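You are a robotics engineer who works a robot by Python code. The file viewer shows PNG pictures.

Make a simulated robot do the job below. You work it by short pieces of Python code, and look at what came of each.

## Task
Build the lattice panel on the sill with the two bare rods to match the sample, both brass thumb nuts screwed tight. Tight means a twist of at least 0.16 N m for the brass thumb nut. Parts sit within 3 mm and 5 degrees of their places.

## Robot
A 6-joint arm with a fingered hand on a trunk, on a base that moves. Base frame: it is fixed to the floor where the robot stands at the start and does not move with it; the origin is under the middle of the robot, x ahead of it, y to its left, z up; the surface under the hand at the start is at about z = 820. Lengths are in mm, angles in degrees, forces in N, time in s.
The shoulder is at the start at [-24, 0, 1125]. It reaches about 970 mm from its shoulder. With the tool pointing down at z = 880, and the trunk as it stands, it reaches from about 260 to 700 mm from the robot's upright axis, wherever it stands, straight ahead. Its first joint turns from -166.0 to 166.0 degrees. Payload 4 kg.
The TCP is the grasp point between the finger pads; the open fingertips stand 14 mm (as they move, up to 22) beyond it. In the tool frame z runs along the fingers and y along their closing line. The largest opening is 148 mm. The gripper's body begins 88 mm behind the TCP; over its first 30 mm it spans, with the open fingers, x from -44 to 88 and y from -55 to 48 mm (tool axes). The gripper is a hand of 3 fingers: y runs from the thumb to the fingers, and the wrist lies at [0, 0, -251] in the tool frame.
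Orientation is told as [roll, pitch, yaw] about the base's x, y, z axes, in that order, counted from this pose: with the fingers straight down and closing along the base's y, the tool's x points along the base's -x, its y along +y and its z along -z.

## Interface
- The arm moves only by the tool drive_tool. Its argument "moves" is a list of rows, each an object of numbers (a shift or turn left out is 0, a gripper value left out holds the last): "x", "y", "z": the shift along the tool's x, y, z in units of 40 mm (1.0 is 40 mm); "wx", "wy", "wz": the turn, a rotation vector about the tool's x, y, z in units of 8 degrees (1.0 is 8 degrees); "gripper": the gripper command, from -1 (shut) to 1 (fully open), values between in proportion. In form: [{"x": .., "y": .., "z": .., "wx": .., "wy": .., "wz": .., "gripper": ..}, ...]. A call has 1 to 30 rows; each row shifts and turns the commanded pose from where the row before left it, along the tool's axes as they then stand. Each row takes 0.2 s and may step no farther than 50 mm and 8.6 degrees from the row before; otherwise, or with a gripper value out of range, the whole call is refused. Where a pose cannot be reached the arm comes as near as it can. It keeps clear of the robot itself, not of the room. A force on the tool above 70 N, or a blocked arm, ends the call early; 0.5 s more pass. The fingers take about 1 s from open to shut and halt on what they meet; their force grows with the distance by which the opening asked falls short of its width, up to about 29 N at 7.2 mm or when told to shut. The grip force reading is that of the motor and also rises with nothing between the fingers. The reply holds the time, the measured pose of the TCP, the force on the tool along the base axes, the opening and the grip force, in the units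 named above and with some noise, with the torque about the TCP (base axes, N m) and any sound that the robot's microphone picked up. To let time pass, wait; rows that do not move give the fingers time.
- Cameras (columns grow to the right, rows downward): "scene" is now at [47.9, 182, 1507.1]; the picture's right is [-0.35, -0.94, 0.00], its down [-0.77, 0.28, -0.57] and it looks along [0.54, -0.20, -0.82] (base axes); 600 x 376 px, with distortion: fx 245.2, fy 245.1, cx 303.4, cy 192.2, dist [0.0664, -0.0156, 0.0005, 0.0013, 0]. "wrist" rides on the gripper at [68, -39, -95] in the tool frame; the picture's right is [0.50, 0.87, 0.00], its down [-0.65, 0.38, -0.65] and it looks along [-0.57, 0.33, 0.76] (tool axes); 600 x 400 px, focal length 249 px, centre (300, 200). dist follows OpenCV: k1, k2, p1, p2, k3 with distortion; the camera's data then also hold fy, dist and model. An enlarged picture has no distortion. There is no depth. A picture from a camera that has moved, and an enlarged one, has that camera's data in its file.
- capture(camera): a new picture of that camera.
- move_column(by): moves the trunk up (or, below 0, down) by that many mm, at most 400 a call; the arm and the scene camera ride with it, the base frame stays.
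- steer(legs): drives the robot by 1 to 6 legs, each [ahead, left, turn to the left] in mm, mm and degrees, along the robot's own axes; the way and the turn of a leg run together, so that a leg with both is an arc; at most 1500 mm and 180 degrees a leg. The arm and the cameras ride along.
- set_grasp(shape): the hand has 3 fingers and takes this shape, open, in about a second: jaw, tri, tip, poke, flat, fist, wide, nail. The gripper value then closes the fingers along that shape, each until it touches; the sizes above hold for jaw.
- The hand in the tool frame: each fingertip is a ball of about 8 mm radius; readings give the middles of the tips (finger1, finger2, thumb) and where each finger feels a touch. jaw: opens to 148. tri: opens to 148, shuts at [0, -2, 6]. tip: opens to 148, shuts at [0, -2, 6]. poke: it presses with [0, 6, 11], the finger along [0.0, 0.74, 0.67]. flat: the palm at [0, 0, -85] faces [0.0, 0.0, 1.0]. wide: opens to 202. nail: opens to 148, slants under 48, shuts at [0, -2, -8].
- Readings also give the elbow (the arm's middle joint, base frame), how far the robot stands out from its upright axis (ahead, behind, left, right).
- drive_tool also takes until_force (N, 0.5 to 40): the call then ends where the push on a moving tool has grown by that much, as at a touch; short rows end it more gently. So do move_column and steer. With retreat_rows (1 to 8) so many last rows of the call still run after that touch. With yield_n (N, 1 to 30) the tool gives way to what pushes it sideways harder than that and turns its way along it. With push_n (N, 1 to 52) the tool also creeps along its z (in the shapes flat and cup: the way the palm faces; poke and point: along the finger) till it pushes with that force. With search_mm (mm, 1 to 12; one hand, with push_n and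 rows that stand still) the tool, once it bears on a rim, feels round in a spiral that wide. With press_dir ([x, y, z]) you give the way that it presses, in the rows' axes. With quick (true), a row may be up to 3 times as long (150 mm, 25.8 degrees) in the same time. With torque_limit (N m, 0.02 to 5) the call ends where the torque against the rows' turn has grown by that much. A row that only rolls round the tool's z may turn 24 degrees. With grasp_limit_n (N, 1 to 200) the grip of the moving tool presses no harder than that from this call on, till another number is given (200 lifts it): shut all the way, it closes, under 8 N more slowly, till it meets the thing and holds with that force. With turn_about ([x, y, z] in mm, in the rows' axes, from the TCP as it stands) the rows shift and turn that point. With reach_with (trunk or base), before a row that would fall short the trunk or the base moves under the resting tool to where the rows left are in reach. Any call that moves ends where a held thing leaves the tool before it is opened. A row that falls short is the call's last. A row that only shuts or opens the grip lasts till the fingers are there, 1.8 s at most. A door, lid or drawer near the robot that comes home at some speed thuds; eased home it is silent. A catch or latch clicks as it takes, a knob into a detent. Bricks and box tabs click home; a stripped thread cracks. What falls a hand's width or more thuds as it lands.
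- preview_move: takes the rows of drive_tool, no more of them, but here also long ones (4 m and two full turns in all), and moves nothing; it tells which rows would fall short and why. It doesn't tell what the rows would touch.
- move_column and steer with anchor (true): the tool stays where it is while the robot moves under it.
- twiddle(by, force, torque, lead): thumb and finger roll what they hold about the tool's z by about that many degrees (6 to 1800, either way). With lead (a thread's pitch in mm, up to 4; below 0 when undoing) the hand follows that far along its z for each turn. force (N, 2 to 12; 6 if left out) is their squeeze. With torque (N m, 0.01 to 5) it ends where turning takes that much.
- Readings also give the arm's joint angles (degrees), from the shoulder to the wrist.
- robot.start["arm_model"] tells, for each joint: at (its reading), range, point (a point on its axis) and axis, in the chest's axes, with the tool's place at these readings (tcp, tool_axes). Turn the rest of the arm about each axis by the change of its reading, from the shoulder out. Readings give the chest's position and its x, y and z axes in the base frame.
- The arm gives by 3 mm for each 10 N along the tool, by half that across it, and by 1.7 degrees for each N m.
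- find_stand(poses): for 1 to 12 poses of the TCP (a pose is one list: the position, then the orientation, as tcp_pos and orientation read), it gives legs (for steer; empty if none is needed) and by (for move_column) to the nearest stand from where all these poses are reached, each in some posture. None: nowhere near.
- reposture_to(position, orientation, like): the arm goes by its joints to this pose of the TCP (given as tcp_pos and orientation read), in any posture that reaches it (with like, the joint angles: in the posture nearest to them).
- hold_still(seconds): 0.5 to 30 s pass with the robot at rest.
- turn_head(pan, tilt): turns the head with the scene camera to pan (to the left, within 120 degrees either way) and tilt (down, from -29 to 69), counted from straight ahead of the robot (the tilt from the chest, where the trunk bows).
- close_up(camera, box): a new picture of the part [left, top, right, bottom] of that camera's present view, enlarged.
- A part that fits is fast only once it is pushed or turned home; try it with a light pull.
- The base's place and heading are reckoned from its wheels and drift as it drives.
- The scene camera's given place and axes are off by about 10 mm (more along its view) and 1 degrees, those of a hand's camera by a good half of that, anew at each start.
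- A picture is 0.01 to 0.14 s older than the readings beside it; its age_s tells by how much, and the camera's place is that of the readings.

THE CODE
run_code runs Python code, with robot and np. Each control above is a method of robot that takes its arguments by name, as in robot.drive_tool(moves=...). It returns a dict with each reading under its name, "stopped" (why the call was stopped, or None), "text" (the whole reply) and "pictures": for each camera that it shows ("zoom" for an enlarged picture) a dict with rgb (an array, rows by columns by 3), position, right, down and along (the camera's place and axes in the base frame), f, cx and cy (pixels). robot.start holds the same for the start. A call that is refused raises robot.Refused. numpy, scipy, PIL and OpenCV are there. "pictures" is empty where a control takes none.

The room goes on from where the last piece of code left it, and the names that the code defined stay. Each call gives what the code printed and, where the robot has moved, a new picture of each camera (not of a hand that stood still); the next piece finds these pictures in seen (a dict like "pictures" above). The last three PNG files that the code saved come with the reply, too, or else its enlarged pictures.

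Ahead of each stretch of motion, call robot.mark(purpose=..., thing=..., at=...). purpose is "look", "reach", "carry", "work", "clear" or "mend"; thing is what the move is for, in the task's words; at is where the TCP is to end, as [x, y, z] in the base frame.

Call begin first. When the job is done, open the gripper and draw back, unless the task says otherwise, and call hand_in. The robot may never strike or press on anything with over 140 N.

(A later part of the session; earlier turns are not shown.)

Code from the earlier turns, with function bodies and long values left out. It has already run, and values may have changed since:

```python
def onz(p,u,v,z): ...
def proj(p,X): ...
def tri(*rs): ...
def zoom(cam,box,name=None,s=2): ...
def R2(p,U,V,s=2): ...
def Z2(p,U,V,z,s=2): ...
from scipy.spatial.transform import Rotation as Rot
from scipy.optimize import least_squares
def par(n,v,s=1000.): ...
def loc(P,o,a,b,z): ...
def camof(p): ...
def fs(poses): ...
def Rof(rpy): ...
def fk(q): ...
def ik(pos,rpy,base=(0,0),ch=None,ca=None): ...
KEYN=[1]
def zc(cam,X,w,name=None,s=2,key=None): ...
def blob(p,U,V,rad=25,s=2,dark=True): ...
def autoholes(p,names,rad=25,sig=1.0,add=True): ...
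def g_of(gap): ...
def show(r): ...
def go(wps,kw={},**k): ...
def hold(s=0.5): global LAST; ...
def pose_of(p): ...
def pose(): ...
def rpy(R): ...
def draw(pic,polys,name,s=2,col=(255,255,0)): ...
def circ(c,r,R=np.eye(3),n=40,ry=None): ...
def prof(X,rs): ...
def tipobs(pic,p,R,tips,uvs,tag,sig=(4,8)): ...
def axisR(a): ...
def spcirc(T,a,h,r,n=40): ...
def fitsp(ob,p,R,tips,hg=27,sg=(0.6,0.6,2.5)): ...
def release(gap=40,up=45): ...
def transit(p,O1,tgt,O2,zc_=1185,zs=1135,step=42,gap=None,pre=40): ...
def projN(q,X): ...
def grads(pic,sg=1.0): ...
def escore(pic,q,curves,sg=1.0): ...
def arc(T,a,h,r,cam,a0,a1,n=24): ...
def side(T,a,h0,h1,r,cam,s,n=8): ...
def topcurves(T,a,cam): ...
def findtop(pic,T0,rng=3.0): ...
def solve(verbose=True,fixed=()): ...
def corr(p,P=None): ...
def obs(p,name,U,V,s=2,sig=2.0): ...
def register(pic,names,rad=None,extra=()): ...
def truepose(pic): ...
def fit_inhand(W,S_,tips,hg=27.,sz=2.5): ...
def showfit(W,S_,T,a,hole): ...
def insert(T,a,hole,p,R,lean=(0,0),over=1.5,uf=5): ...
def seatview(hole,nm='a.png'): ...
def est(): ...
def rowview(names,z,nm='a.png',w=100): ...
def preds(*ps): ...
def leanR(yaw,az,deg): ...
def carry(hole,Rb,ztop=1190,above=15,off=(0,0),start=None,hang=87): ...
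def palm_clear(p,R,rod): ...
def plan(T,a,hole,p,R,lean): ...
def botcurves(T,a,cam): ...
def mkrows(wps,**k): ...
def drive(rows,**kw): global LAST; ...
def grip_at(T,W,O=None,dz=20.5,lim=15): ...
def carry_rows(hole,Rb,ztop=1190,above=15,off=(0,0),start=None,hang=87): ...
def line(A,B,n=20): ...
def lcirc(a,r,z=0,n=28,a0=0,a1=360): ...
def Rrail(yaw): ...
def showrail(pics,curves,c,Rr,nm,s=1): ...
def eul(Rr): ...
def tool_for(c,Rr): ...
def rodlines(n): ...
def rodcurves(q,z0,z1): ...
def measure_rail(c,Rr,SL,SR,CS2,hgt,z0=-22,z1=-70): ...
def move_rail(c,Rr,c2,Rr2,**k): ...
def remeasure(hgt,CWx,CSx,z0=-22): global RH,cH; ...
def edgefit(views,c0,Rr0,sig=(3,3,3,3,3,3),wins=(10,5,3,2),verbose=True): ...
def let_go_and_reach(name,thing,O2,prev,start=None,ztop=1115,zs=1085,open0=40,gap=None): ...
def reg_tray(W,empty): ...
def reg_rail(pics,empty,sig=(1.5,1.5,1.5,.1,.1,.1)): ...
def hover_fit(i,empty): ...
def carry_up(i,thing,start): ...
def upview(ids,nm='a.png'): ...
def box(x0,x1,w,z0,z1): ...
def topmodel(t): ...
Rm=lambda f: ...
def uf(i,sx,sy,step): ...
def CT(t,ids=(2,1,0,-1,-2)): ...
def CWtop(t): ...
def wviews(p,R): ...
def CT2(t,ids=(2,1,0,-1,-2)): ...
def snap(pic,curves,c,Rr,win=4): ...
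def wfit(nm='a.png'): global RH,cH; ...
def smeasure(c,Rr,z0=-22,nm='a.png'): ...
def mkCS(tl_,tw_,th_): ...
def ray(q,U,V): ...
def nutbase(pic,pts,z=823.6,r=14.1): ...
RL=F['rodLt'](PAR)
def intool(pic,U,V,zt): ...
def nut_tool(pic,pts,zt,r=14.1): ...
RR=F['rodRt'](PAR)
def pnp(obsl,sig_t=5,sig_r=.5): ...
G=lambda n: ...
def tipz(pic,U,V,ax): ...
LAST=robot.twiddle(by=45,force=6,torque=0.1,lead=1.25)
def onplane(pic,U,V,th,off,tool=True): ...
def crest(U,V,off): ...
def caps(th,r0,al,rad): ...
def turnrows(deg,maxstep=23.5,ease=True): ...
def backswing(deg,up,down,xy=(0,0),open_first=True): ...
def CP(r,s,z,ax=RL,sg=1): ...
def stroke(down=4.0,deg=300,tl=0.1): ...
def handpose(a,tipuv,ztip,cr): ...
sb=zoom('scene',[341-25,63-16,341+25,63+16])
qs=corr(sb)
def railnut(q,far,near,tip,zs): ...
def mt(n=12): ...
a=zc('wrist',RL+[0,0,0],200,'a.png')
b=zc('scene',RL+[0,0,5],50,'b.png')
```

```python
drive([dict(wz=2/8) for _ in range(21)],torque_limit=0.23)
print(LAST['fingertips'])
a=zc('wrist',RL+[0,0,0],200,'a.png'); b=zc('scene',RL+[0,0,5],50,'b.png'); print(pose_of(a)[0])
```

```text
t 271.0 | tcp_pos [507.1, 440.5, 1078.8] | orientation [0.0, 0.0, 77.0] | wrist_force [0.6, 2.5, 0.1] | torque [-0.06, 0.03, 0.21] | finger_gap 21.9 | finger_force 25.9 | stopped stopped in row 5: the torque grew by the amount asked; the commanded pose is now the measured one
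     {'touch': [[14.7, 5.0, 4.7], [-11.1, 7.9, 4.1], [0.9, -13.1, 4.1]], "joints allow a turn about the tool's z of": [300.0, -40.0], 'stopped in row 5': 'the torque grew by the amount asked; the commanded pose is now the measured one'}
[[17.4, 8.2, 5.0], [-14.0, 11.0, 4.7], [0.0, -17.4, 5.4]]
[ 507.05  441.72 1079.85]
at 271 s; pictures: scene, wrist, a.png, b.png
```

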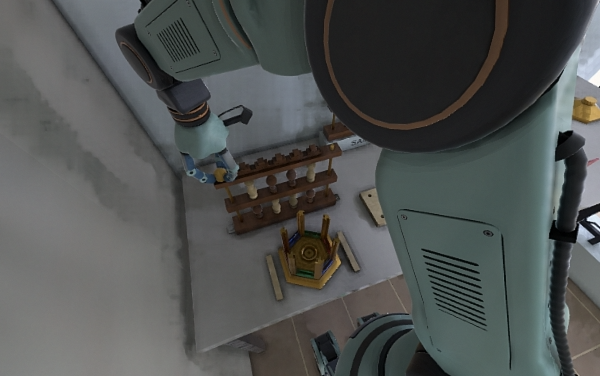

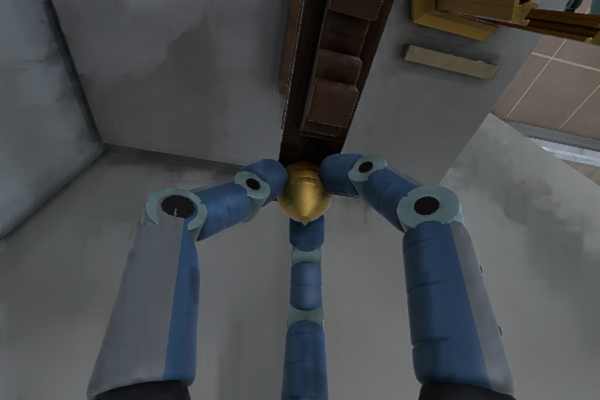

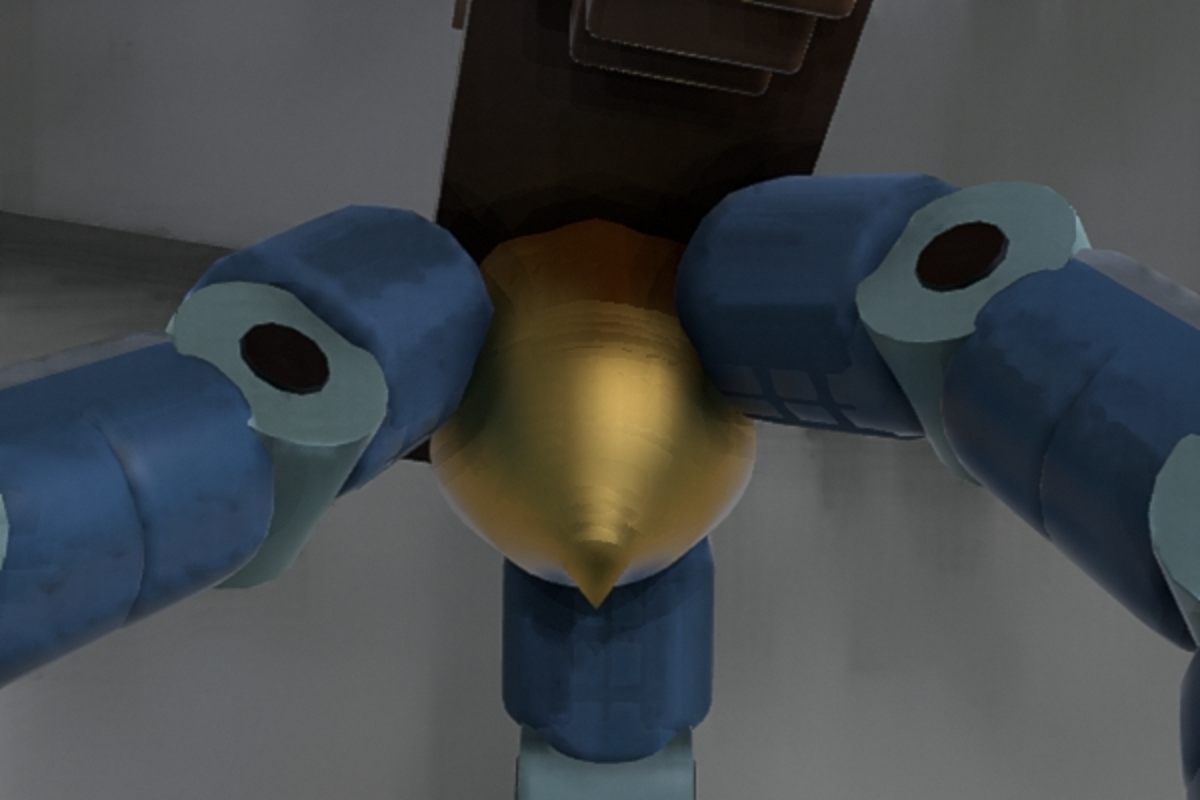

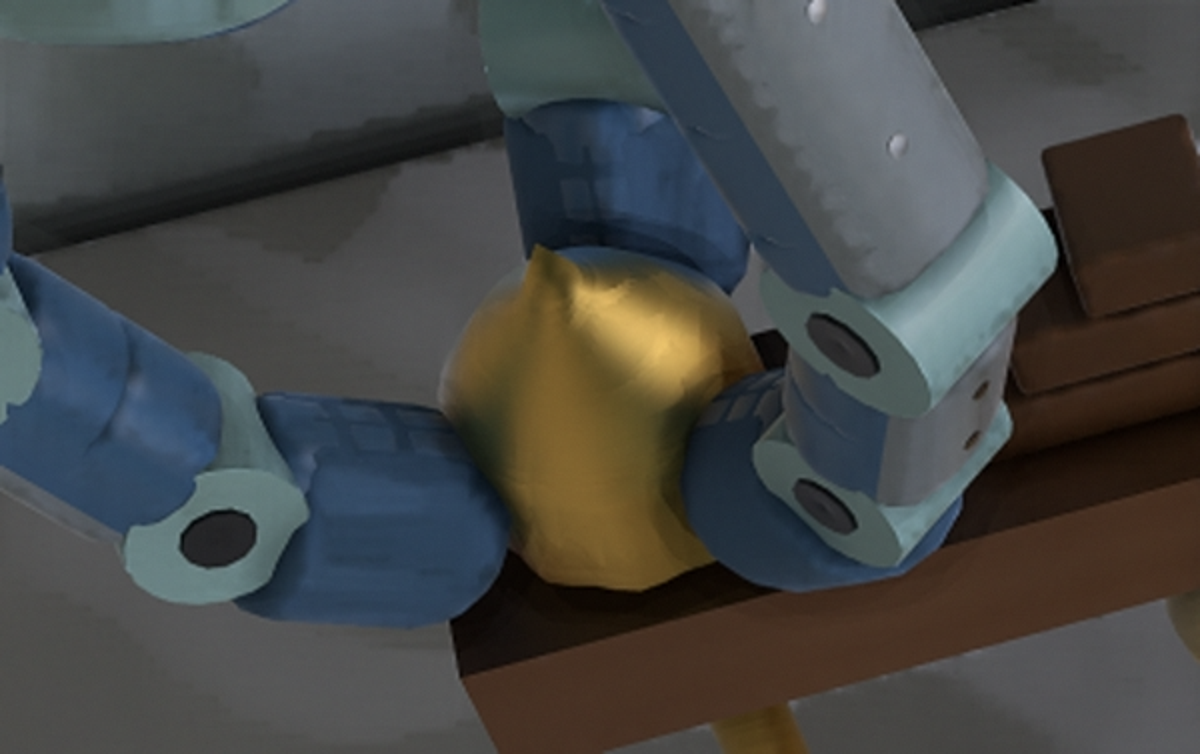

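```python
drive([dict(wz=1/8),dict(wz=1/8),dict(wz=0)],torque_limit=0.09)
r=hold(0.5); print(r['text'][:300])
b2=zc('scene',RL+[0,0,5],50,'b.png')
```

```text
t 272.3 | tcp_pos [507.0, 440.4, 1078.7] | orientation [0.2, 0.2, 75.4] | wrist_force [-1.0, -0.6, -0.1] | torque [-0.04, 0.03, 0.31] | finger_gap 22.1 | finger_force 25.9 | stopped stopped in row 3: the torque grew by the amount asked; the commanded pose is now the measured one
     {'touch': [[13.5, 5.1, 5.6], [-10.5, 8.1, 4.8], [0.6, -12.8, 4.3]], "joints allow a turn about the tool's z of": [300.0, -40.0], 'stopped in row 3': 'the torque grew by the amount asked; the commanded pose is now the measured one'}
t 272.9 | tcp_pos [507.0, 440.3, 1078.7] | orientation [0.2, 0.2, 75.4] | wrist_force [-0.2, -0.5, -0.5] | torque [-0.01, 0.03, 0.31] | finger_gap 22.1 | finger_force 26.1 | stopped None
     {'mean force': [-0.21, -0.48, 0.31], 'touch': [[12.4, 6.2, 5.2], [-11.2, 6.5, 5.2], [0.9, -13.2, 6.0]]}
t: 272.9
tcp_pos: [507.0, 440.3, 1078.7]
orientation: [0.2, 0.2, 75.4]
wrist_force: [-0.2, -0.5, -0.5]
mean force: [-0.21, -0.48, 0.31]
torque: [-0.01, 0.03, 0.31]
finger_gap: 22.1
finger_force: 26.1
shape: tip
fingertips: [[17.4, 8.2, 5.0], [-15.0, 10.3, 4.5], [0.0, -17.4, 5.4]]
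touch: [[12.4, 6.2,
at 273 s; pictures: scene, wrist, b.png
```

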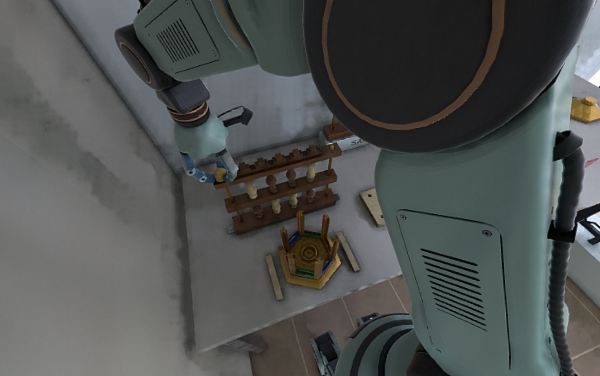

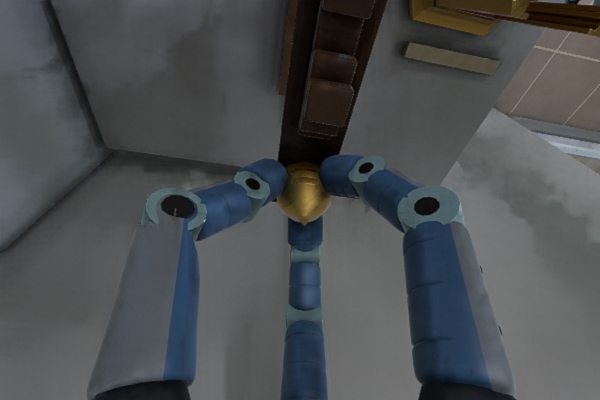

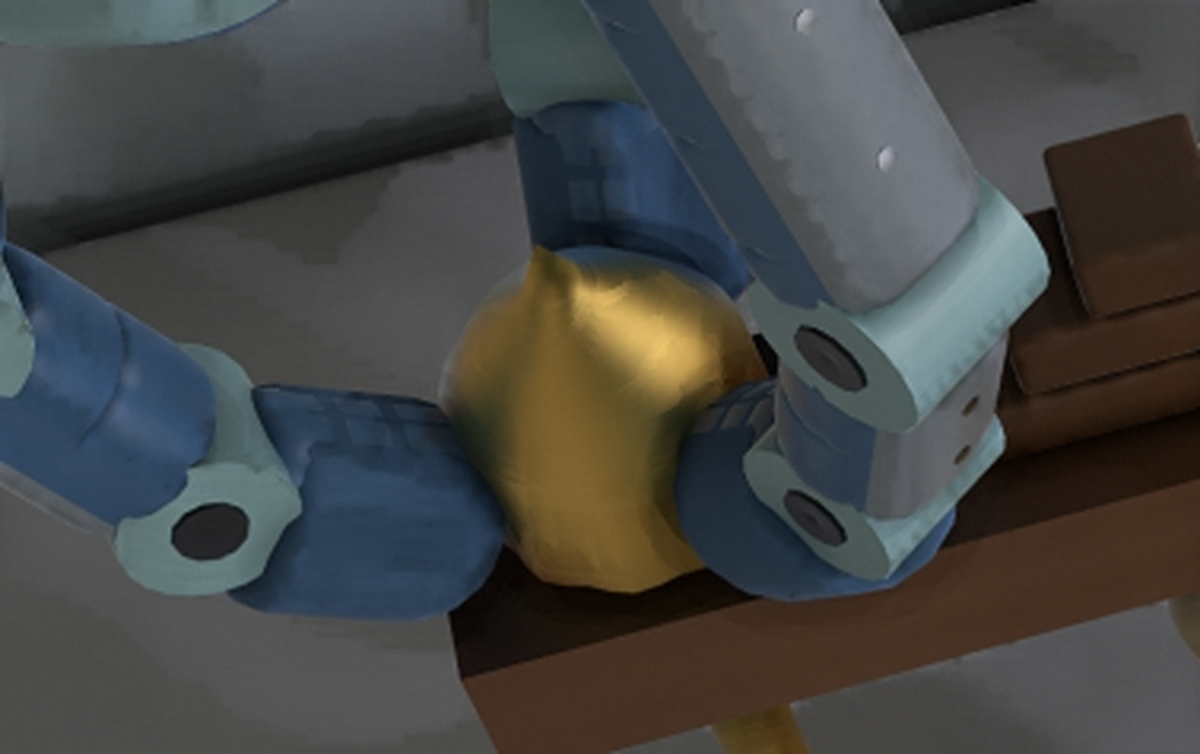

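```python
full=robot.capture(camera='scene')['pictures']['scene']; full['cam']='s'; q=corr(full); print(q['position'])
for n_,uv in dict(cardBL=(447,147),cardBR=(557,128),rackA=(477,182),rackB=(500,207),rackC=(572,187),nut=(560,156),lid=(582,110)).items(): print(n_,onz(q,*uv,823.6).round())
for z in (1000,1030,1060): print(z,onz(q,463,52,z).round(),onz(q,585,38,z).round())
for z in (900,930,960): print(z,onz(q,572,139,z).round(),onz(q,596,161,z).round())
ch=np.array(LAST['chest position']); ca=np.array(LAST['chest axes']).T; h=np.radians(5.6)
for s_ in (280,320,360,400):
    dd=np.array([np.sin(h),-np.cos(h),0])*s_
    print(s_,'nut',ik([510.5,-667.6,840],[0,0,-50],ch=ch+dd,ca=ca),'rod',ik([530.8,170.9,1085],[0,0,0],ch=ch+dd,ca=ca),ik([530.8,170.9,1135],[0,0,0],ch=ch+dd,ca=ca))
print(robot.find_stand(poses=[[510.5,-667.6,840,0,0,-50],[530.8,170.9,1085,0,0,0],[530.8,170.9,1135,0,0,0]])['text'])
```

```text
[ 126.8   340.72 1503.87]
cardBL [ 648. -337.  824.]
cardBR [ 632. -776.  824.]
rackA [ 479. -340.  824.]
rackB [ 377. -345.  824.]
rackC [ 389. -605.  824.]
nut [ 509. -675.  824.]
lid [ 694. -945.  824.]
1000 [ 945. -489. 1000.] [ 898. -970. 1000.]
1030 [ 896. -439. 1030.] [ 852. -892. 1030.]
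1060 [ 848. -390. 1060.] [ 806. -814. 1060.]
900 [ 519. -653.  900.] [ 423. -642.  900.]
930 [ 499. -604.  930.] [ 408. -594.  930.]
960 [ 480. -555.  960.] [ 394. -545.  960.]
280 nut (array([ 58.,  63.,  55.,   8.,  59., -96.]), 0.0) rod (array([-31.,  19.,  90.,  -4.,  65., -51.]), 0.0) (array([-32.,  17.,  85.,  -4.,  72., -52.]), 0.0)
320 nut (array([ 57.,  57.,  68.,   8.,  52., -96.]), 0.0) rod (array([-35.,  22.,  85.,  -5.,  67., -48.]), 0.0) (array([-35.,  20.,  79.,  -5.,  74., -48.]), 0.0)
360 nut (array([ 55.,  52.,  78.,   9.,  46., -94.]), 0.0) rod (array([-39.,  26.,  79.,  -5.,  69., -44.]), 0.0) (array([-39.,  24.,  73.,  -5.,  77., -44.]), 0.0)
400 nut (array([ 52.,  47.,  87.,   9.,  42., -93.]), 0.0) rod (array([-42.,  30.,  72.,  -5.,  72., -41.]), 0.0) (array([-42.,  29.,  66.,  -5.,  80., -41.]), 0.0)
legs: [[75.0, -300.0, 0.0]]
by: -100.0
at 273 s; pictures: scene, wrist
```

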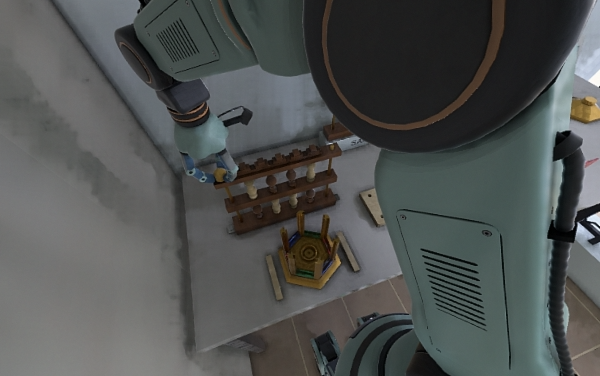

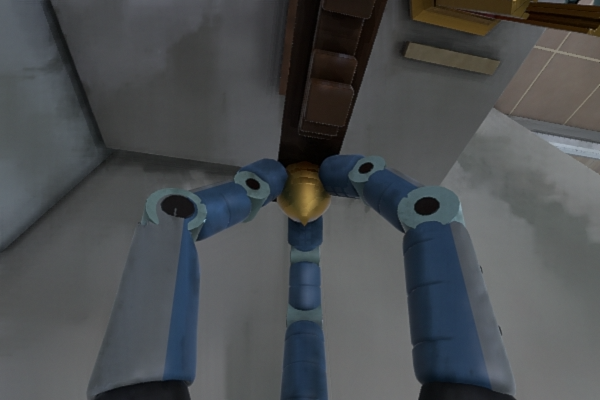

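```python
E=np.array([onz(q,196.5,353.5,823.6),onz(q,400,272.5,823.6),onz(q,590,213,823.6)]); print(E.round(), np.degrees(np.arctan2(*(E[0]-E[1])[1::-1])))
robot.mark(purpose='clear',thing='brass thumb nut (first)',at=[507,440,1150])
drive([{'gripper':g_of(42)},dict(z=-10/40),dict(z=-22/40,wz=.5),dict(z=-24/40,wz=1),dict(z=-14/40,wz=1)])
b=zc('scene',RL+[0,0,5],50,'b.png')
if not LAST['stopped'] and LAST['tcp_pos'][2]>1140:
    robot.mark(purpose='reach',thing='brass thumb nut (second): drive along the table',at=[542,82,1150])
    LAST=robot.steer(legs=[[0,-360,0]]); KEYN[0]+=1; print(LAST['text'])
    a=zoom('scene',[0,0,600,376],'a.png',2)
```

```text
[[ 211.  576.  824.]
 [ 262.   43.  824.]
 [ 298. -576.  824.]] 95.48440636014466
t 275.1 | tcp_pos [507.8, 438.2, 1149.6] | orientation [-0.1, -0.1, 55.1] | wrist_force [-0.2, -0.2, 0.4] | torque [0.05, -0.01, -0.01] | finger_gap 42.7 | finger_force 0.0 | stopped None
     {"joints allow a turn about the tool's z of": [280.0, -60.0]}
t: 278.7
tcp_pos: [542.0, 95.0, 1148.9]
orientation: [0.0, -0.1, 55.9]
wrist_force: [-0.1, 0.9, 0.6]
torque: [0.01, 0.0, 0.02]
finger_gap: 42.7
finger_force: 0.0
shape: tip
fingertips: [[25.8, 13.3, 5.6], [-25.3, 15.2, 5.9], [0.2, -29.4, 5.5]]
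joint angles: [-30.5, 15.7, 0.0, 83.6, -4.1, 74.1, -108.1]
elbow: [266.1, -111.7, 1457.6]
trunk travel left (down, up): [-275.0, 42.0]
robot x, y, heading: [140.8, -199.1, 6.3]
stands out: [494.0, 278.0, 351.0, 260.0]
chest position: [83.7, -204.7, 1129.8]
chest axes: [[0.9849, 0.1114, -0.1322], [-0.1122, 0.9937, 0.0009], [0.1315, 0.0139, 0.9912]]
head pan, tilt: [-20.3, 55.1]
at 279 s; pictures: scene, wrist, b.png, a.png
```

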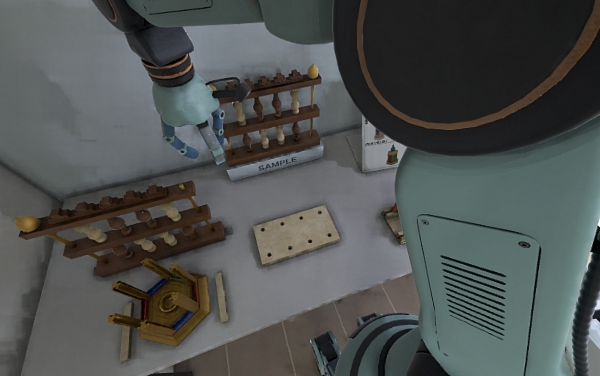

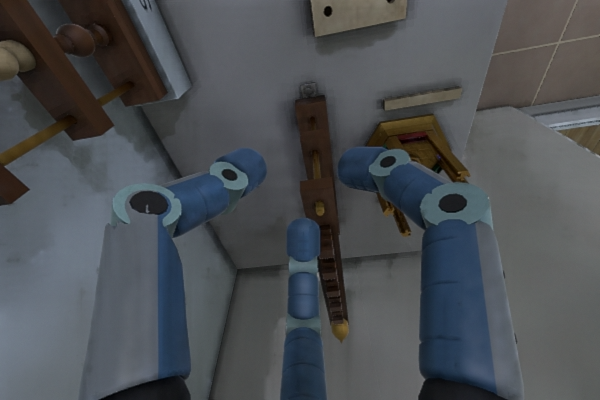

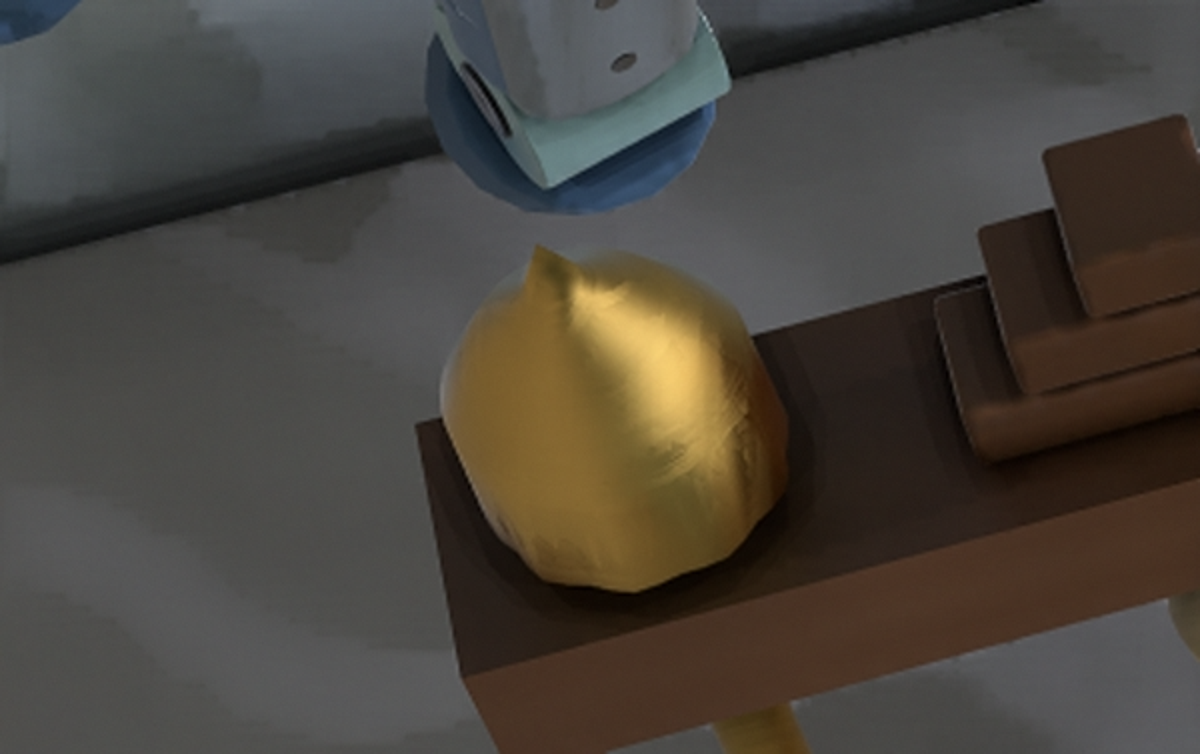

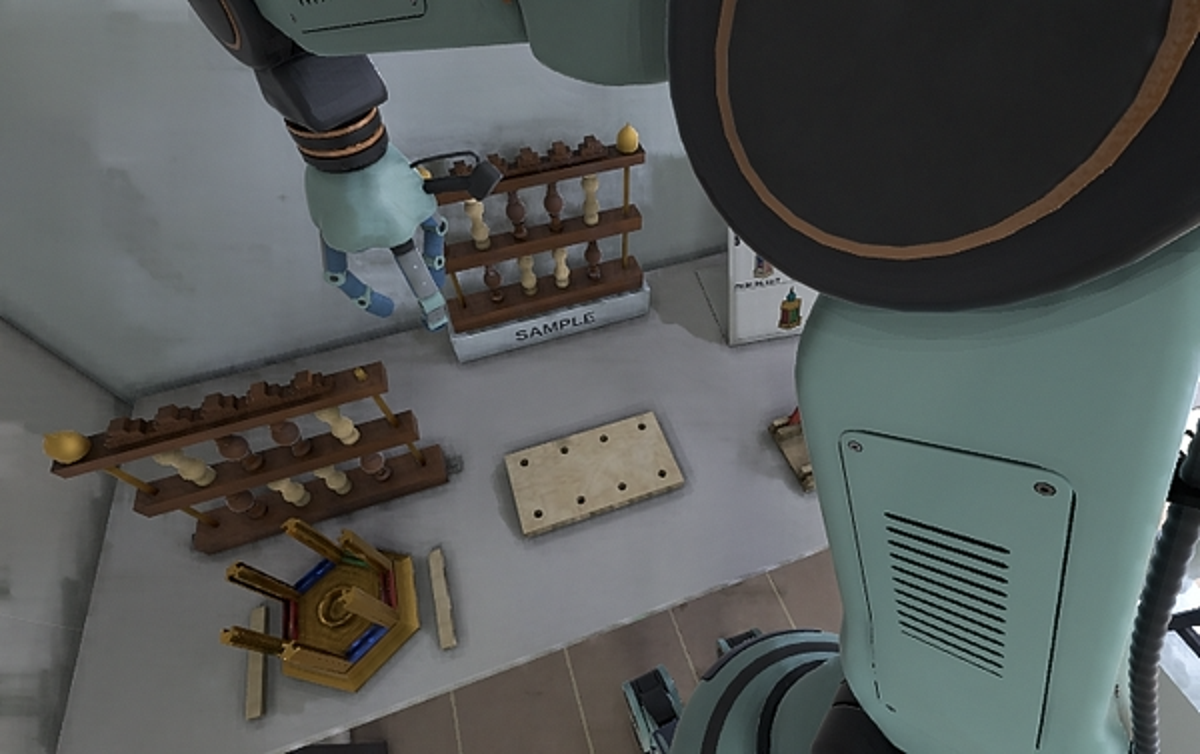

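```python
s1=zc('scene',RR,40,'a.png'); s2=zc('scene',G('tray_nearR')*.5+G('tray_farL')*.5,120,'b.png'); s3=zc('scene',G('sillc_nearL'),60,'c.png')
preds(s1,s2,s3); print(corr(s1)['position'])
```

```text
{'rodRt': [597, 378], 'topR': [1135, 334]}
{'b1': [219, 191], 'f1': [292, 458], 'b2': [438, 127], 'f2': [525, 386], 'b3': [650, 66], 'f3': [751, 316], 'b4': [856, 6], 'f4': [968, 248], 'tray_farL': [171, 319], 'tray_farLbot': [182, 348], 'tray_nearL': [266, 695], 'tray_nearLbot': [276, 718], 'tray_farR': [888, 105], 'tray_farRbot': [884, 137], 'tray_nearR': [1043, 441], 'tray_nearRbot': [1035, 468], 'th1': [269, 352]}
{'rodLb': [816, 141], 'sillc_farL': [636, 30], 'sillc_farLbot': [774, 106], 'sillc_nearL': [595, 375], 'sillc_nearLbot': [740, 441]}
[ 161.45   -8.22 1504.07]
at 279 s; pictures: a.png, b.png, c.png
```

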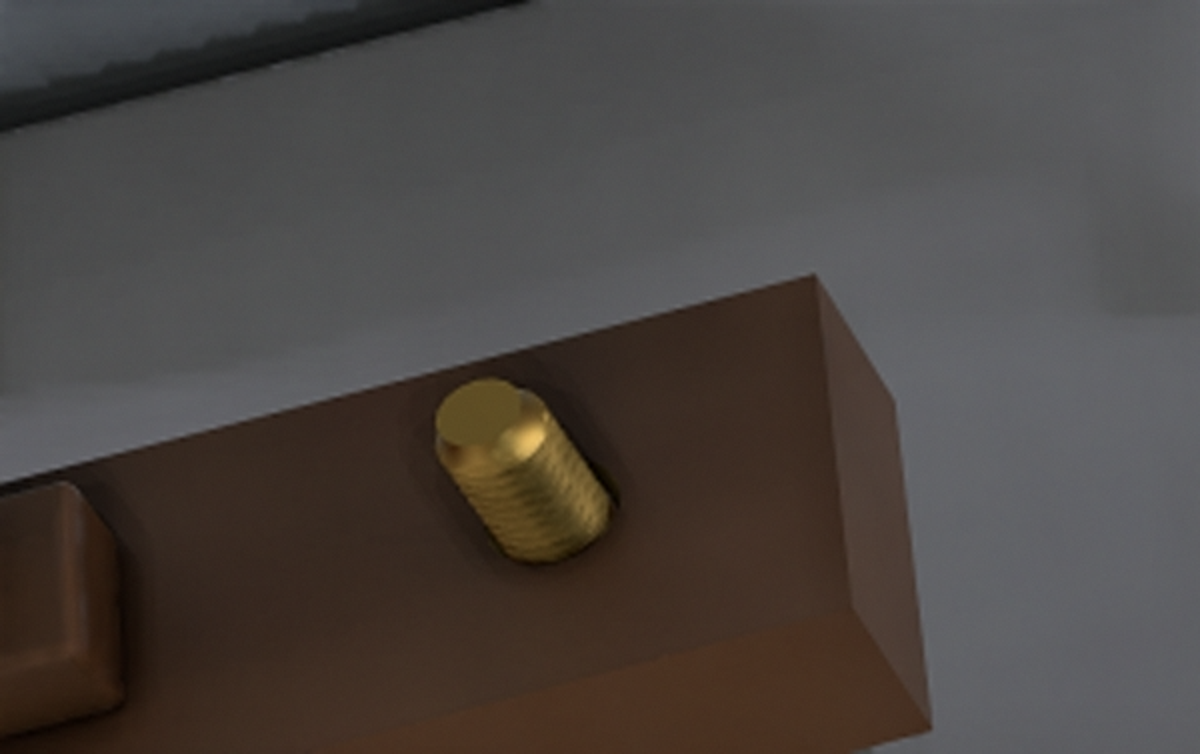

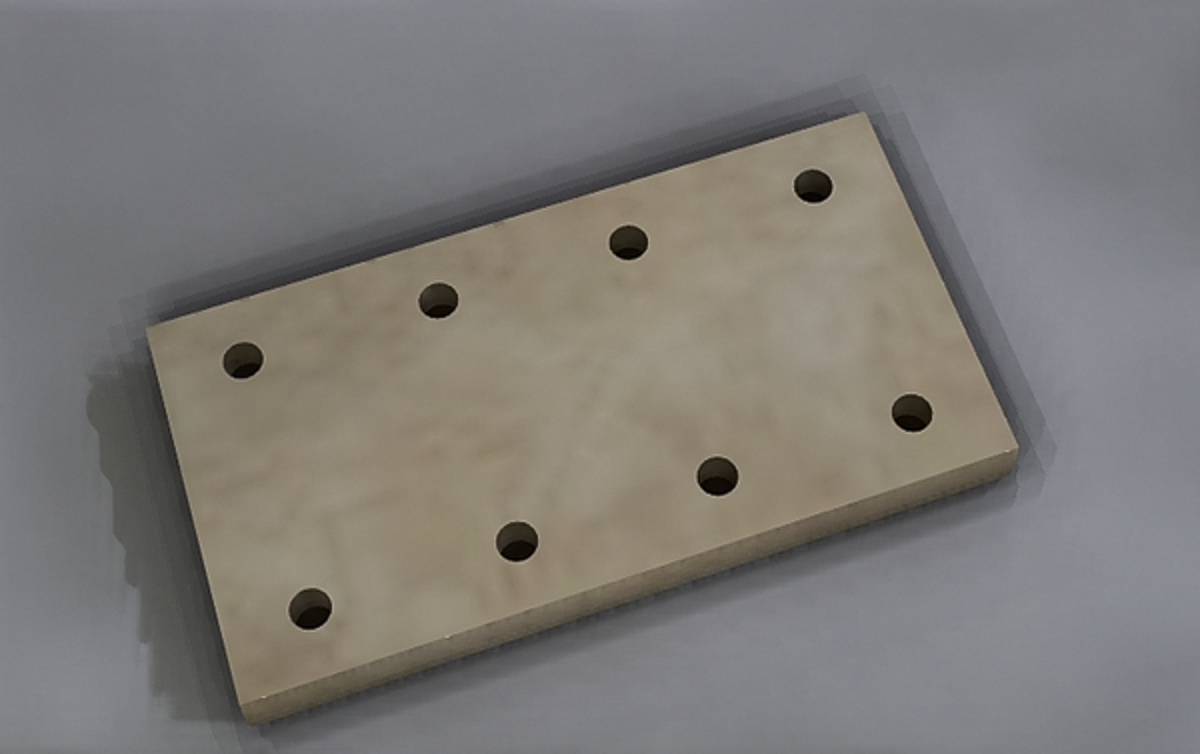

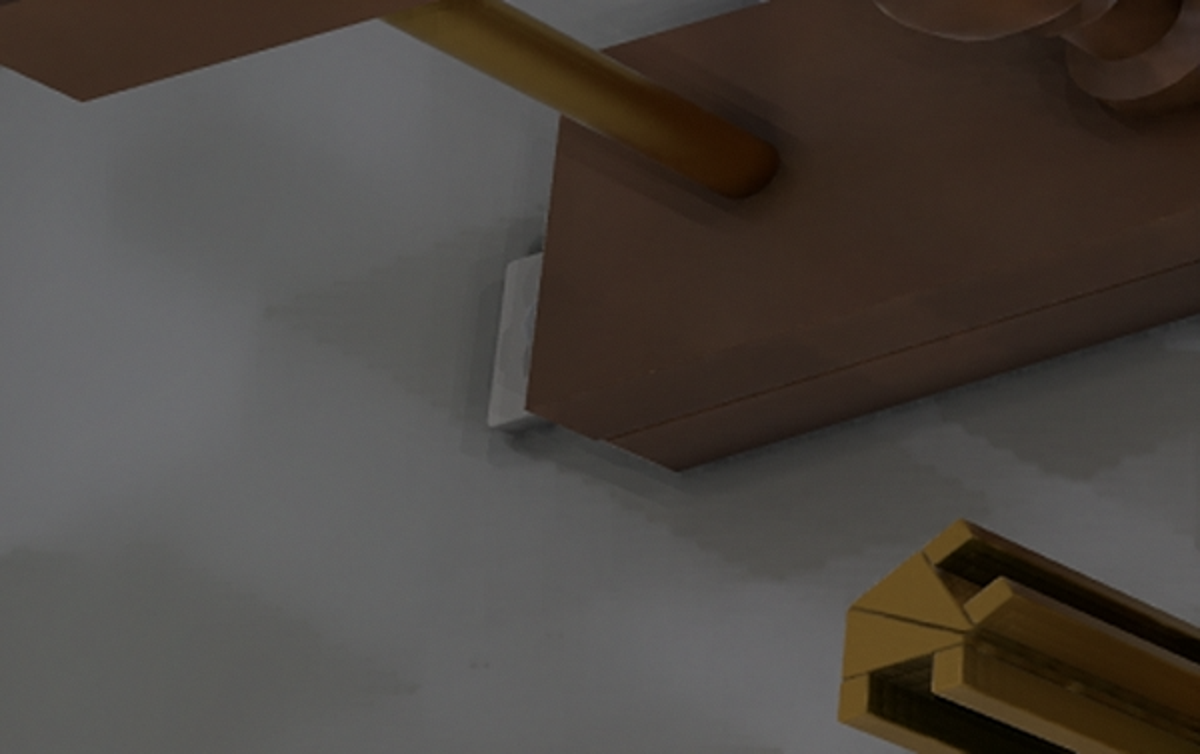

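```python
ob=[(s1,'rodRt',479,413,3),(s2,'tray_farL',147,327,2),(s2,'tray_farR',864,113,2),(s2,'tray_nearR',1018,449,2),(s2,'tray_nearL',242,704,2),(s2,'th1',243,360,1.5),(s3,'sillc_nearL',526,409,3)]
CEN=np.array([500,100,0.])
def TF(X,x): return CEN+Rot.from_euler('z',x[2],degrees=True).apply(np.array(X)-CEN)+[x[0],x[1],0]
S=least_squares(lambda x:np.concatenate([(proj(corr(p_),TF(G(n_),x))*2-[U,V])/s_ for p_,n_,U,V,s_ in ob]),np.zeros(3)); DR=S.x; print(DR,S.fun.round(1))
G2=lambda n:TF(G(n),DR)
RR2=G2('rodRt'); RL2=G2('rodLt'); N2=G2('n2t'); print(RR2,N2)
ch=np.array(LAST['chest position']); ca=np.array(LAST['chest axes']).T
for yaw in (0,30,-30): print(yaw,ik([N2[0],N2[1],840],[0,0,yaw],ch=ch,ca=ca))
rows=mkrows([([575,-200,1140],[0,0,40]),([560,-480,1110],[0,0,18]),([N2[0]+8,N2[1]-5,1040],[0,0,0])],step=45)
print(len(rows),robot.preview_move(moves=rows)['text'])
```

```text
[-1.21  7.88  0.2 ] [ 0.8  0.6 -0.9  0.4 -0.2 -0.9  0.  -1.  -1.3  0.5 -0.2  0.7  0.3 -0.5]
[ 529.33  178.92 1075.96] [ 511.98 -659.65  858.62]
0 (array([  55.,   52.,   78.,    9.,   46., -145.]), 0.0)
30 (array([  55.,   52.,   77.,    7.,   47., -172.]), 7.5)
-30 (array([  55.,   52.,   78.,    9.,   46., -115.]), 0.0)
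20 every row is in reach
fingertips at the last pose, as now bent (base frame): [[495.0, -649.0, 1035.0], [545.0, -648.0, 1034.0], [520.0, -692.0, 1034.0]]
at 279 s; pictures: scene, wrist
```

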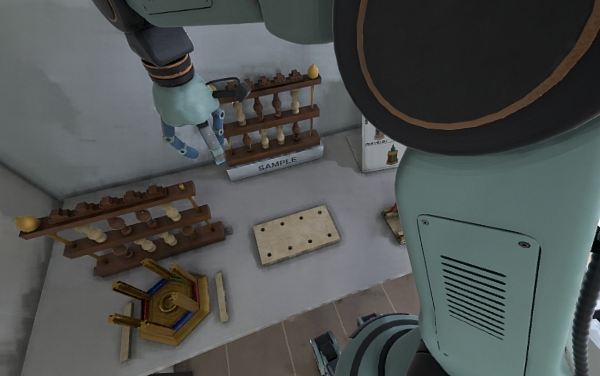

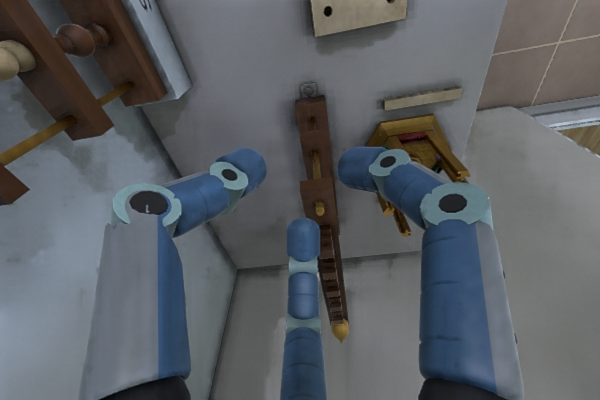

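```python
robot.mark(purpose='reach',thing='brass thumb nut (second)',at=[512,-660,840])
rows=mkrows([([565,-200,1135],[0,0,40]),([550,-500,1095],[0,0,20]),([N2[0]+5,N2[1]-5,1010],[0,0,10])],step=45)
drive(rows); print(LAST['joint angles'])
a=zoom('wrist',[100,0,500,266.7],'a.png',2); a['cam']='w'; a['key']='w'+str(KEYN[0])
b=zc('scene',N2+[-30,60,30],160,'b.png')
```

```text
t 283.1 | tcp_pos [519.0, -664.0, 1010.5] | orientation [0.1, -0.3, 10.0] | wrist_force [0.1, -0.9, -0.1] | torque [0.02, 0.01, 0.01] | finger_gap 42.7 | finger_force 0.0 | stopped None
     {"joints allow a turn about the tool's z of": [320.0, -20.0]}
[57.1, 39.5, 0.0, 70.8, 7.2, 65.7, -153.4]
at 283 s; pictures: scene, wrist, a.png, b.png
```

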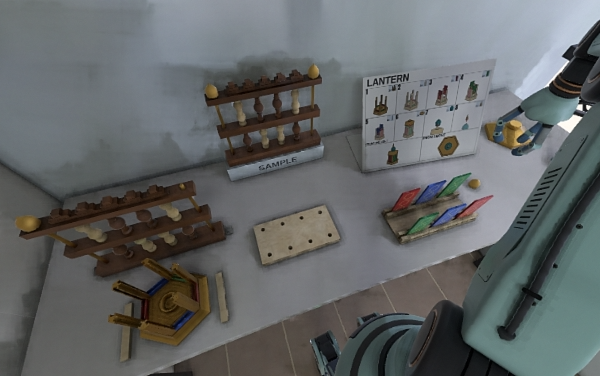

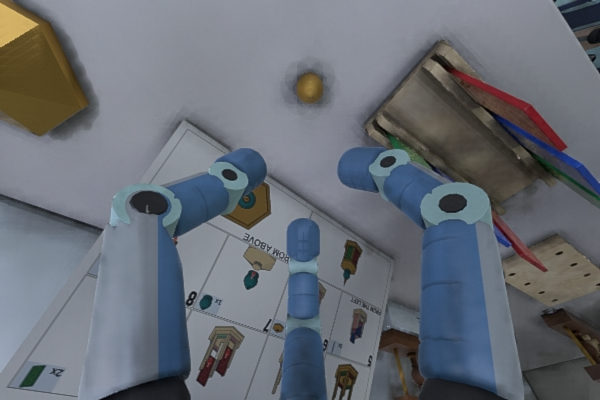

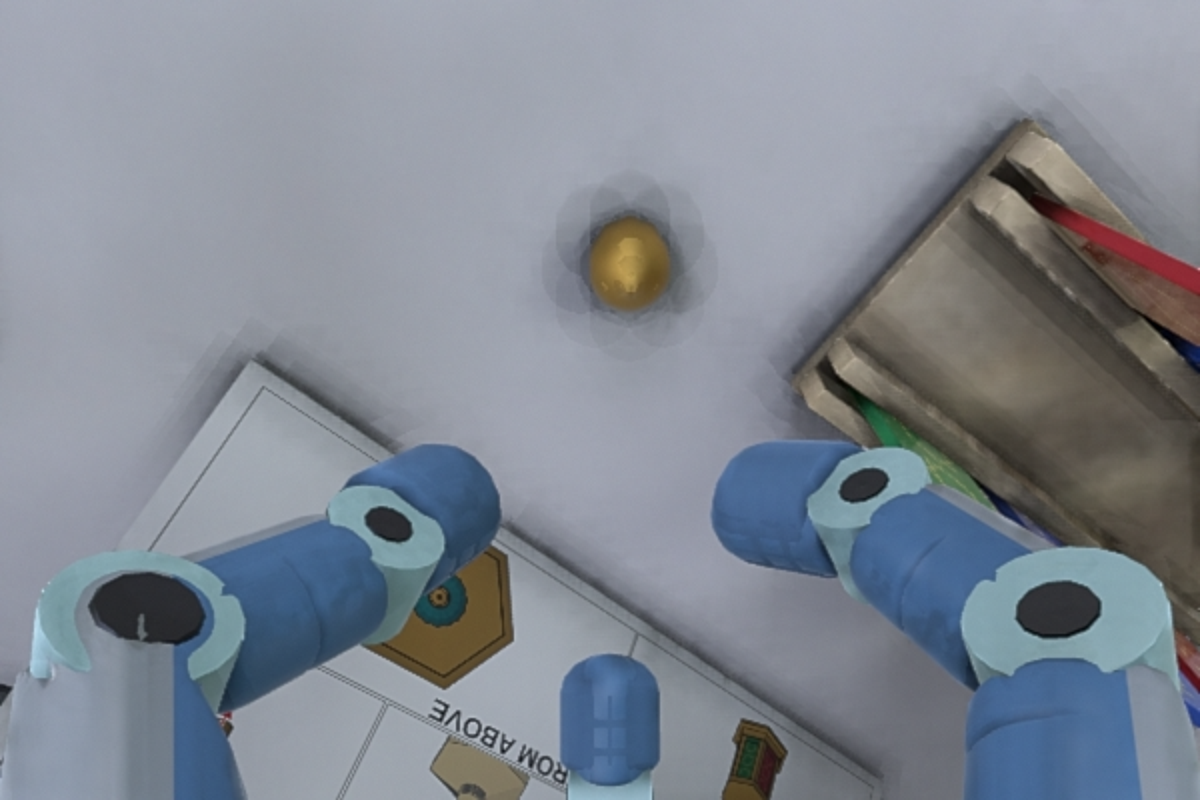

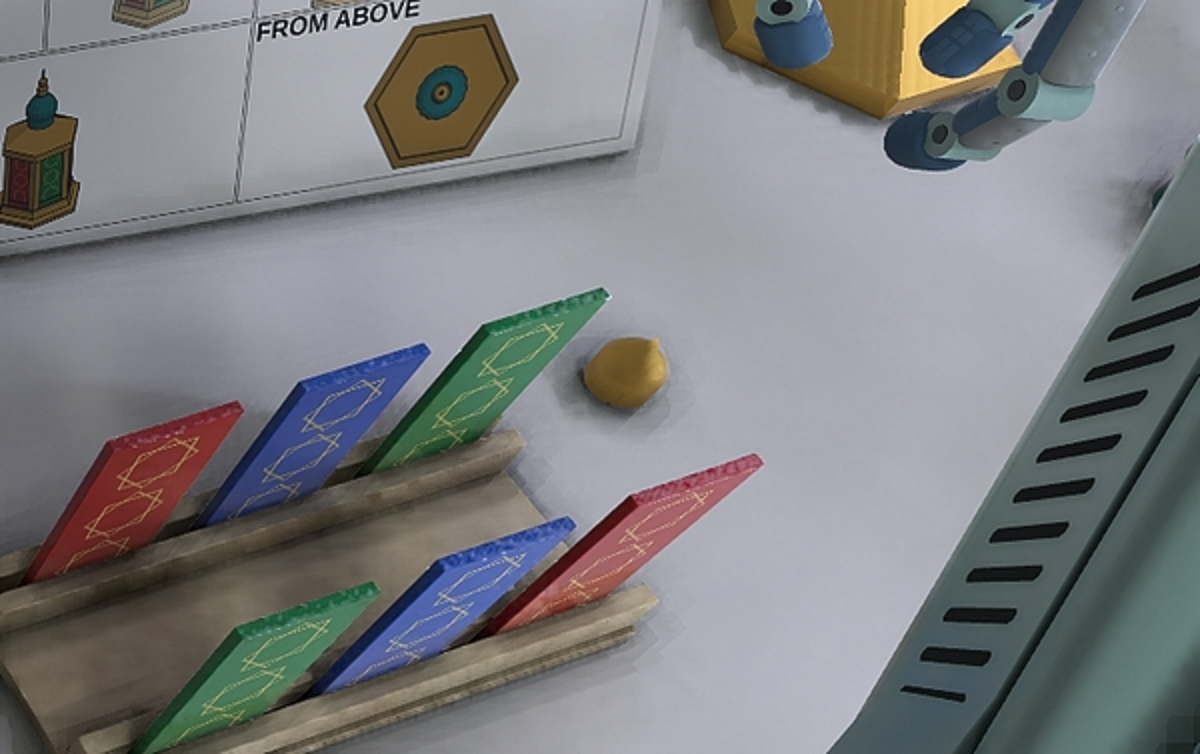

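```python
c=zc('wrist',N2-[0,0,15],60,'a.png'); d=zc('scene',N2-[0,0,15],30,'b.png')
wf=zoom('wrist',[0,0,600,400]); wf['cam']='w'; wf['key']=c['key']
Pr,e=tri(R2(corr(b),757,457),R2(corr(wf),532*2,106*2)); print('red top corner',Pr,e)
print('green top corner',Z2(corr(b),607,292,Pr[2]),'green foot',Z2(corr(a),858,398,840))
print('card corner',Z2(corr(a),252,360,824),Z2(corr(b),633,150,824))
```

```text
red top corner [ 405.76 -567.43  951.03] [0.7, 0.7]
green top corner [ 485.27 -560.48  951.03] green foot [ 491.44 -558.77  840.  ]
card corner [ 637.02 -748.07  824.  ] [ 635.72 -753.24  824.  ]
at 283 s; pictures: a.png, b.png
```

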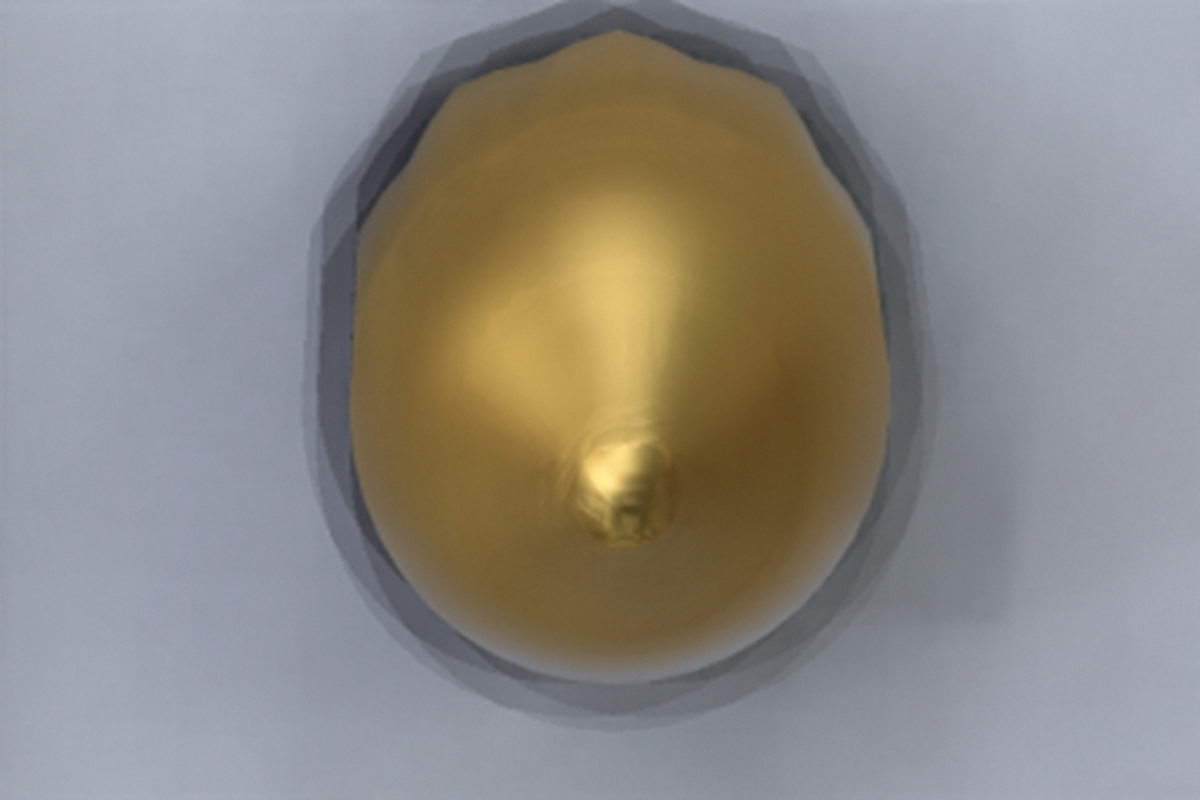

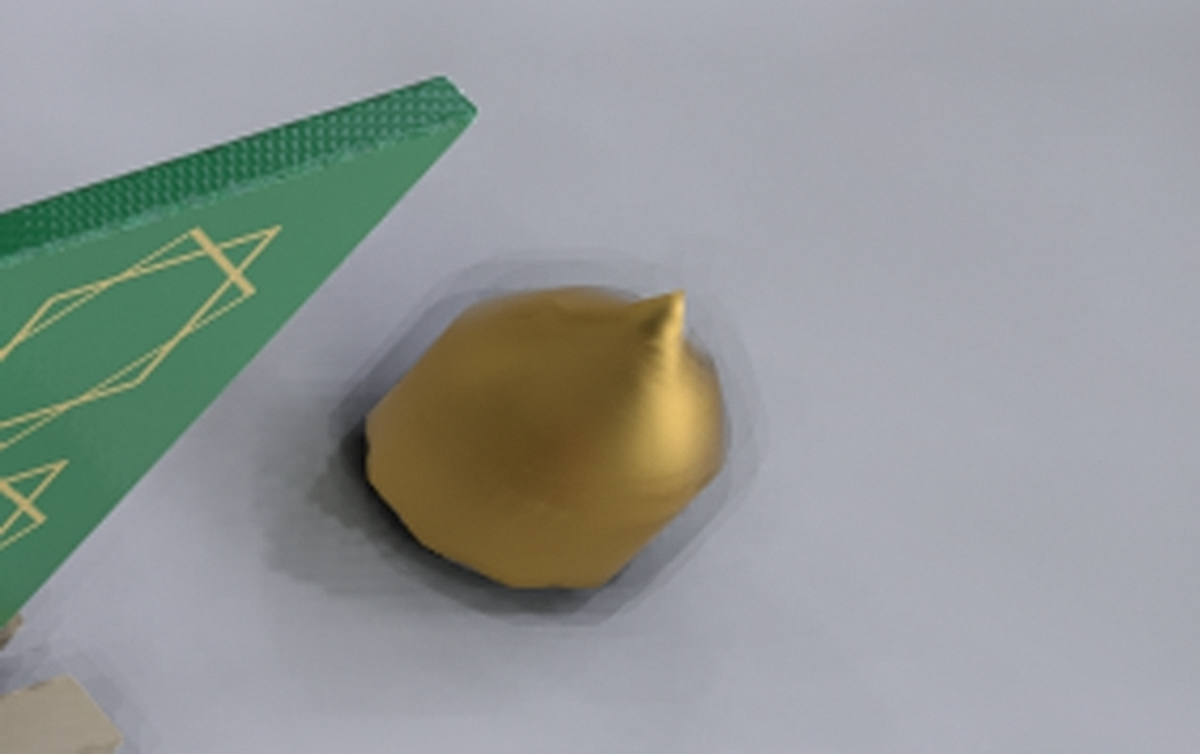

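```python
n=nutbase(c,[(457,88),(619,31),(780,88)],z=826.6); print(n, Z2(corr(d),682,291,860.1), tri(R2(corr(d),682,291),R2(corr(c),627,528)))
p,R=pose_of(c); print(p,rpy(R))
Rg=Rof([0,0,10]); tg=np.array([n[0],n[1],840.8])-Rg@[0,-1,0]
go([([tg[0],tg[1],900],Rg),(tg,Rg)],start=(p,R),step=30)
a=zc('wrist',[n[0],n[1],836],200,'a.png'); print(pose_of(a)[0],rpy(pose_of(a)[1]),tg)
```

```text
sides [8.88 8.96] res [ 0.03 -0.05  0.03] corner dirs [-103.55 -140.27 -177.34]
[ 511.96 -658.22  826.6 ] [ 511.   -657.89  860.1 ] (array([ 511.76, -658.41,  859.61]), [0.5, 0.5])
[ 518.3  -664.03 1010.76] [ 0.08 -0.17  9.98]
t 285.0 | tcp_pos [509.9, -655.7, 840.0] | orientation [0.0, -0.3, 10.0] | wrist_force [-0.1, -0.2, 0.0] | torque [0.05, 0.01, -0.02] | finger_gap 42.7 | finger_force 0.2 | stopped None
     {"joints allow a turn about the tool's z of": [320.0, -10.0]}
[ 509.27 -655.86  841.04] [-0.05 -0.23 10.04] [ 511.79 -657.23  840.8 ]
at 285 s; pictures: scene, wrist, a.png
```

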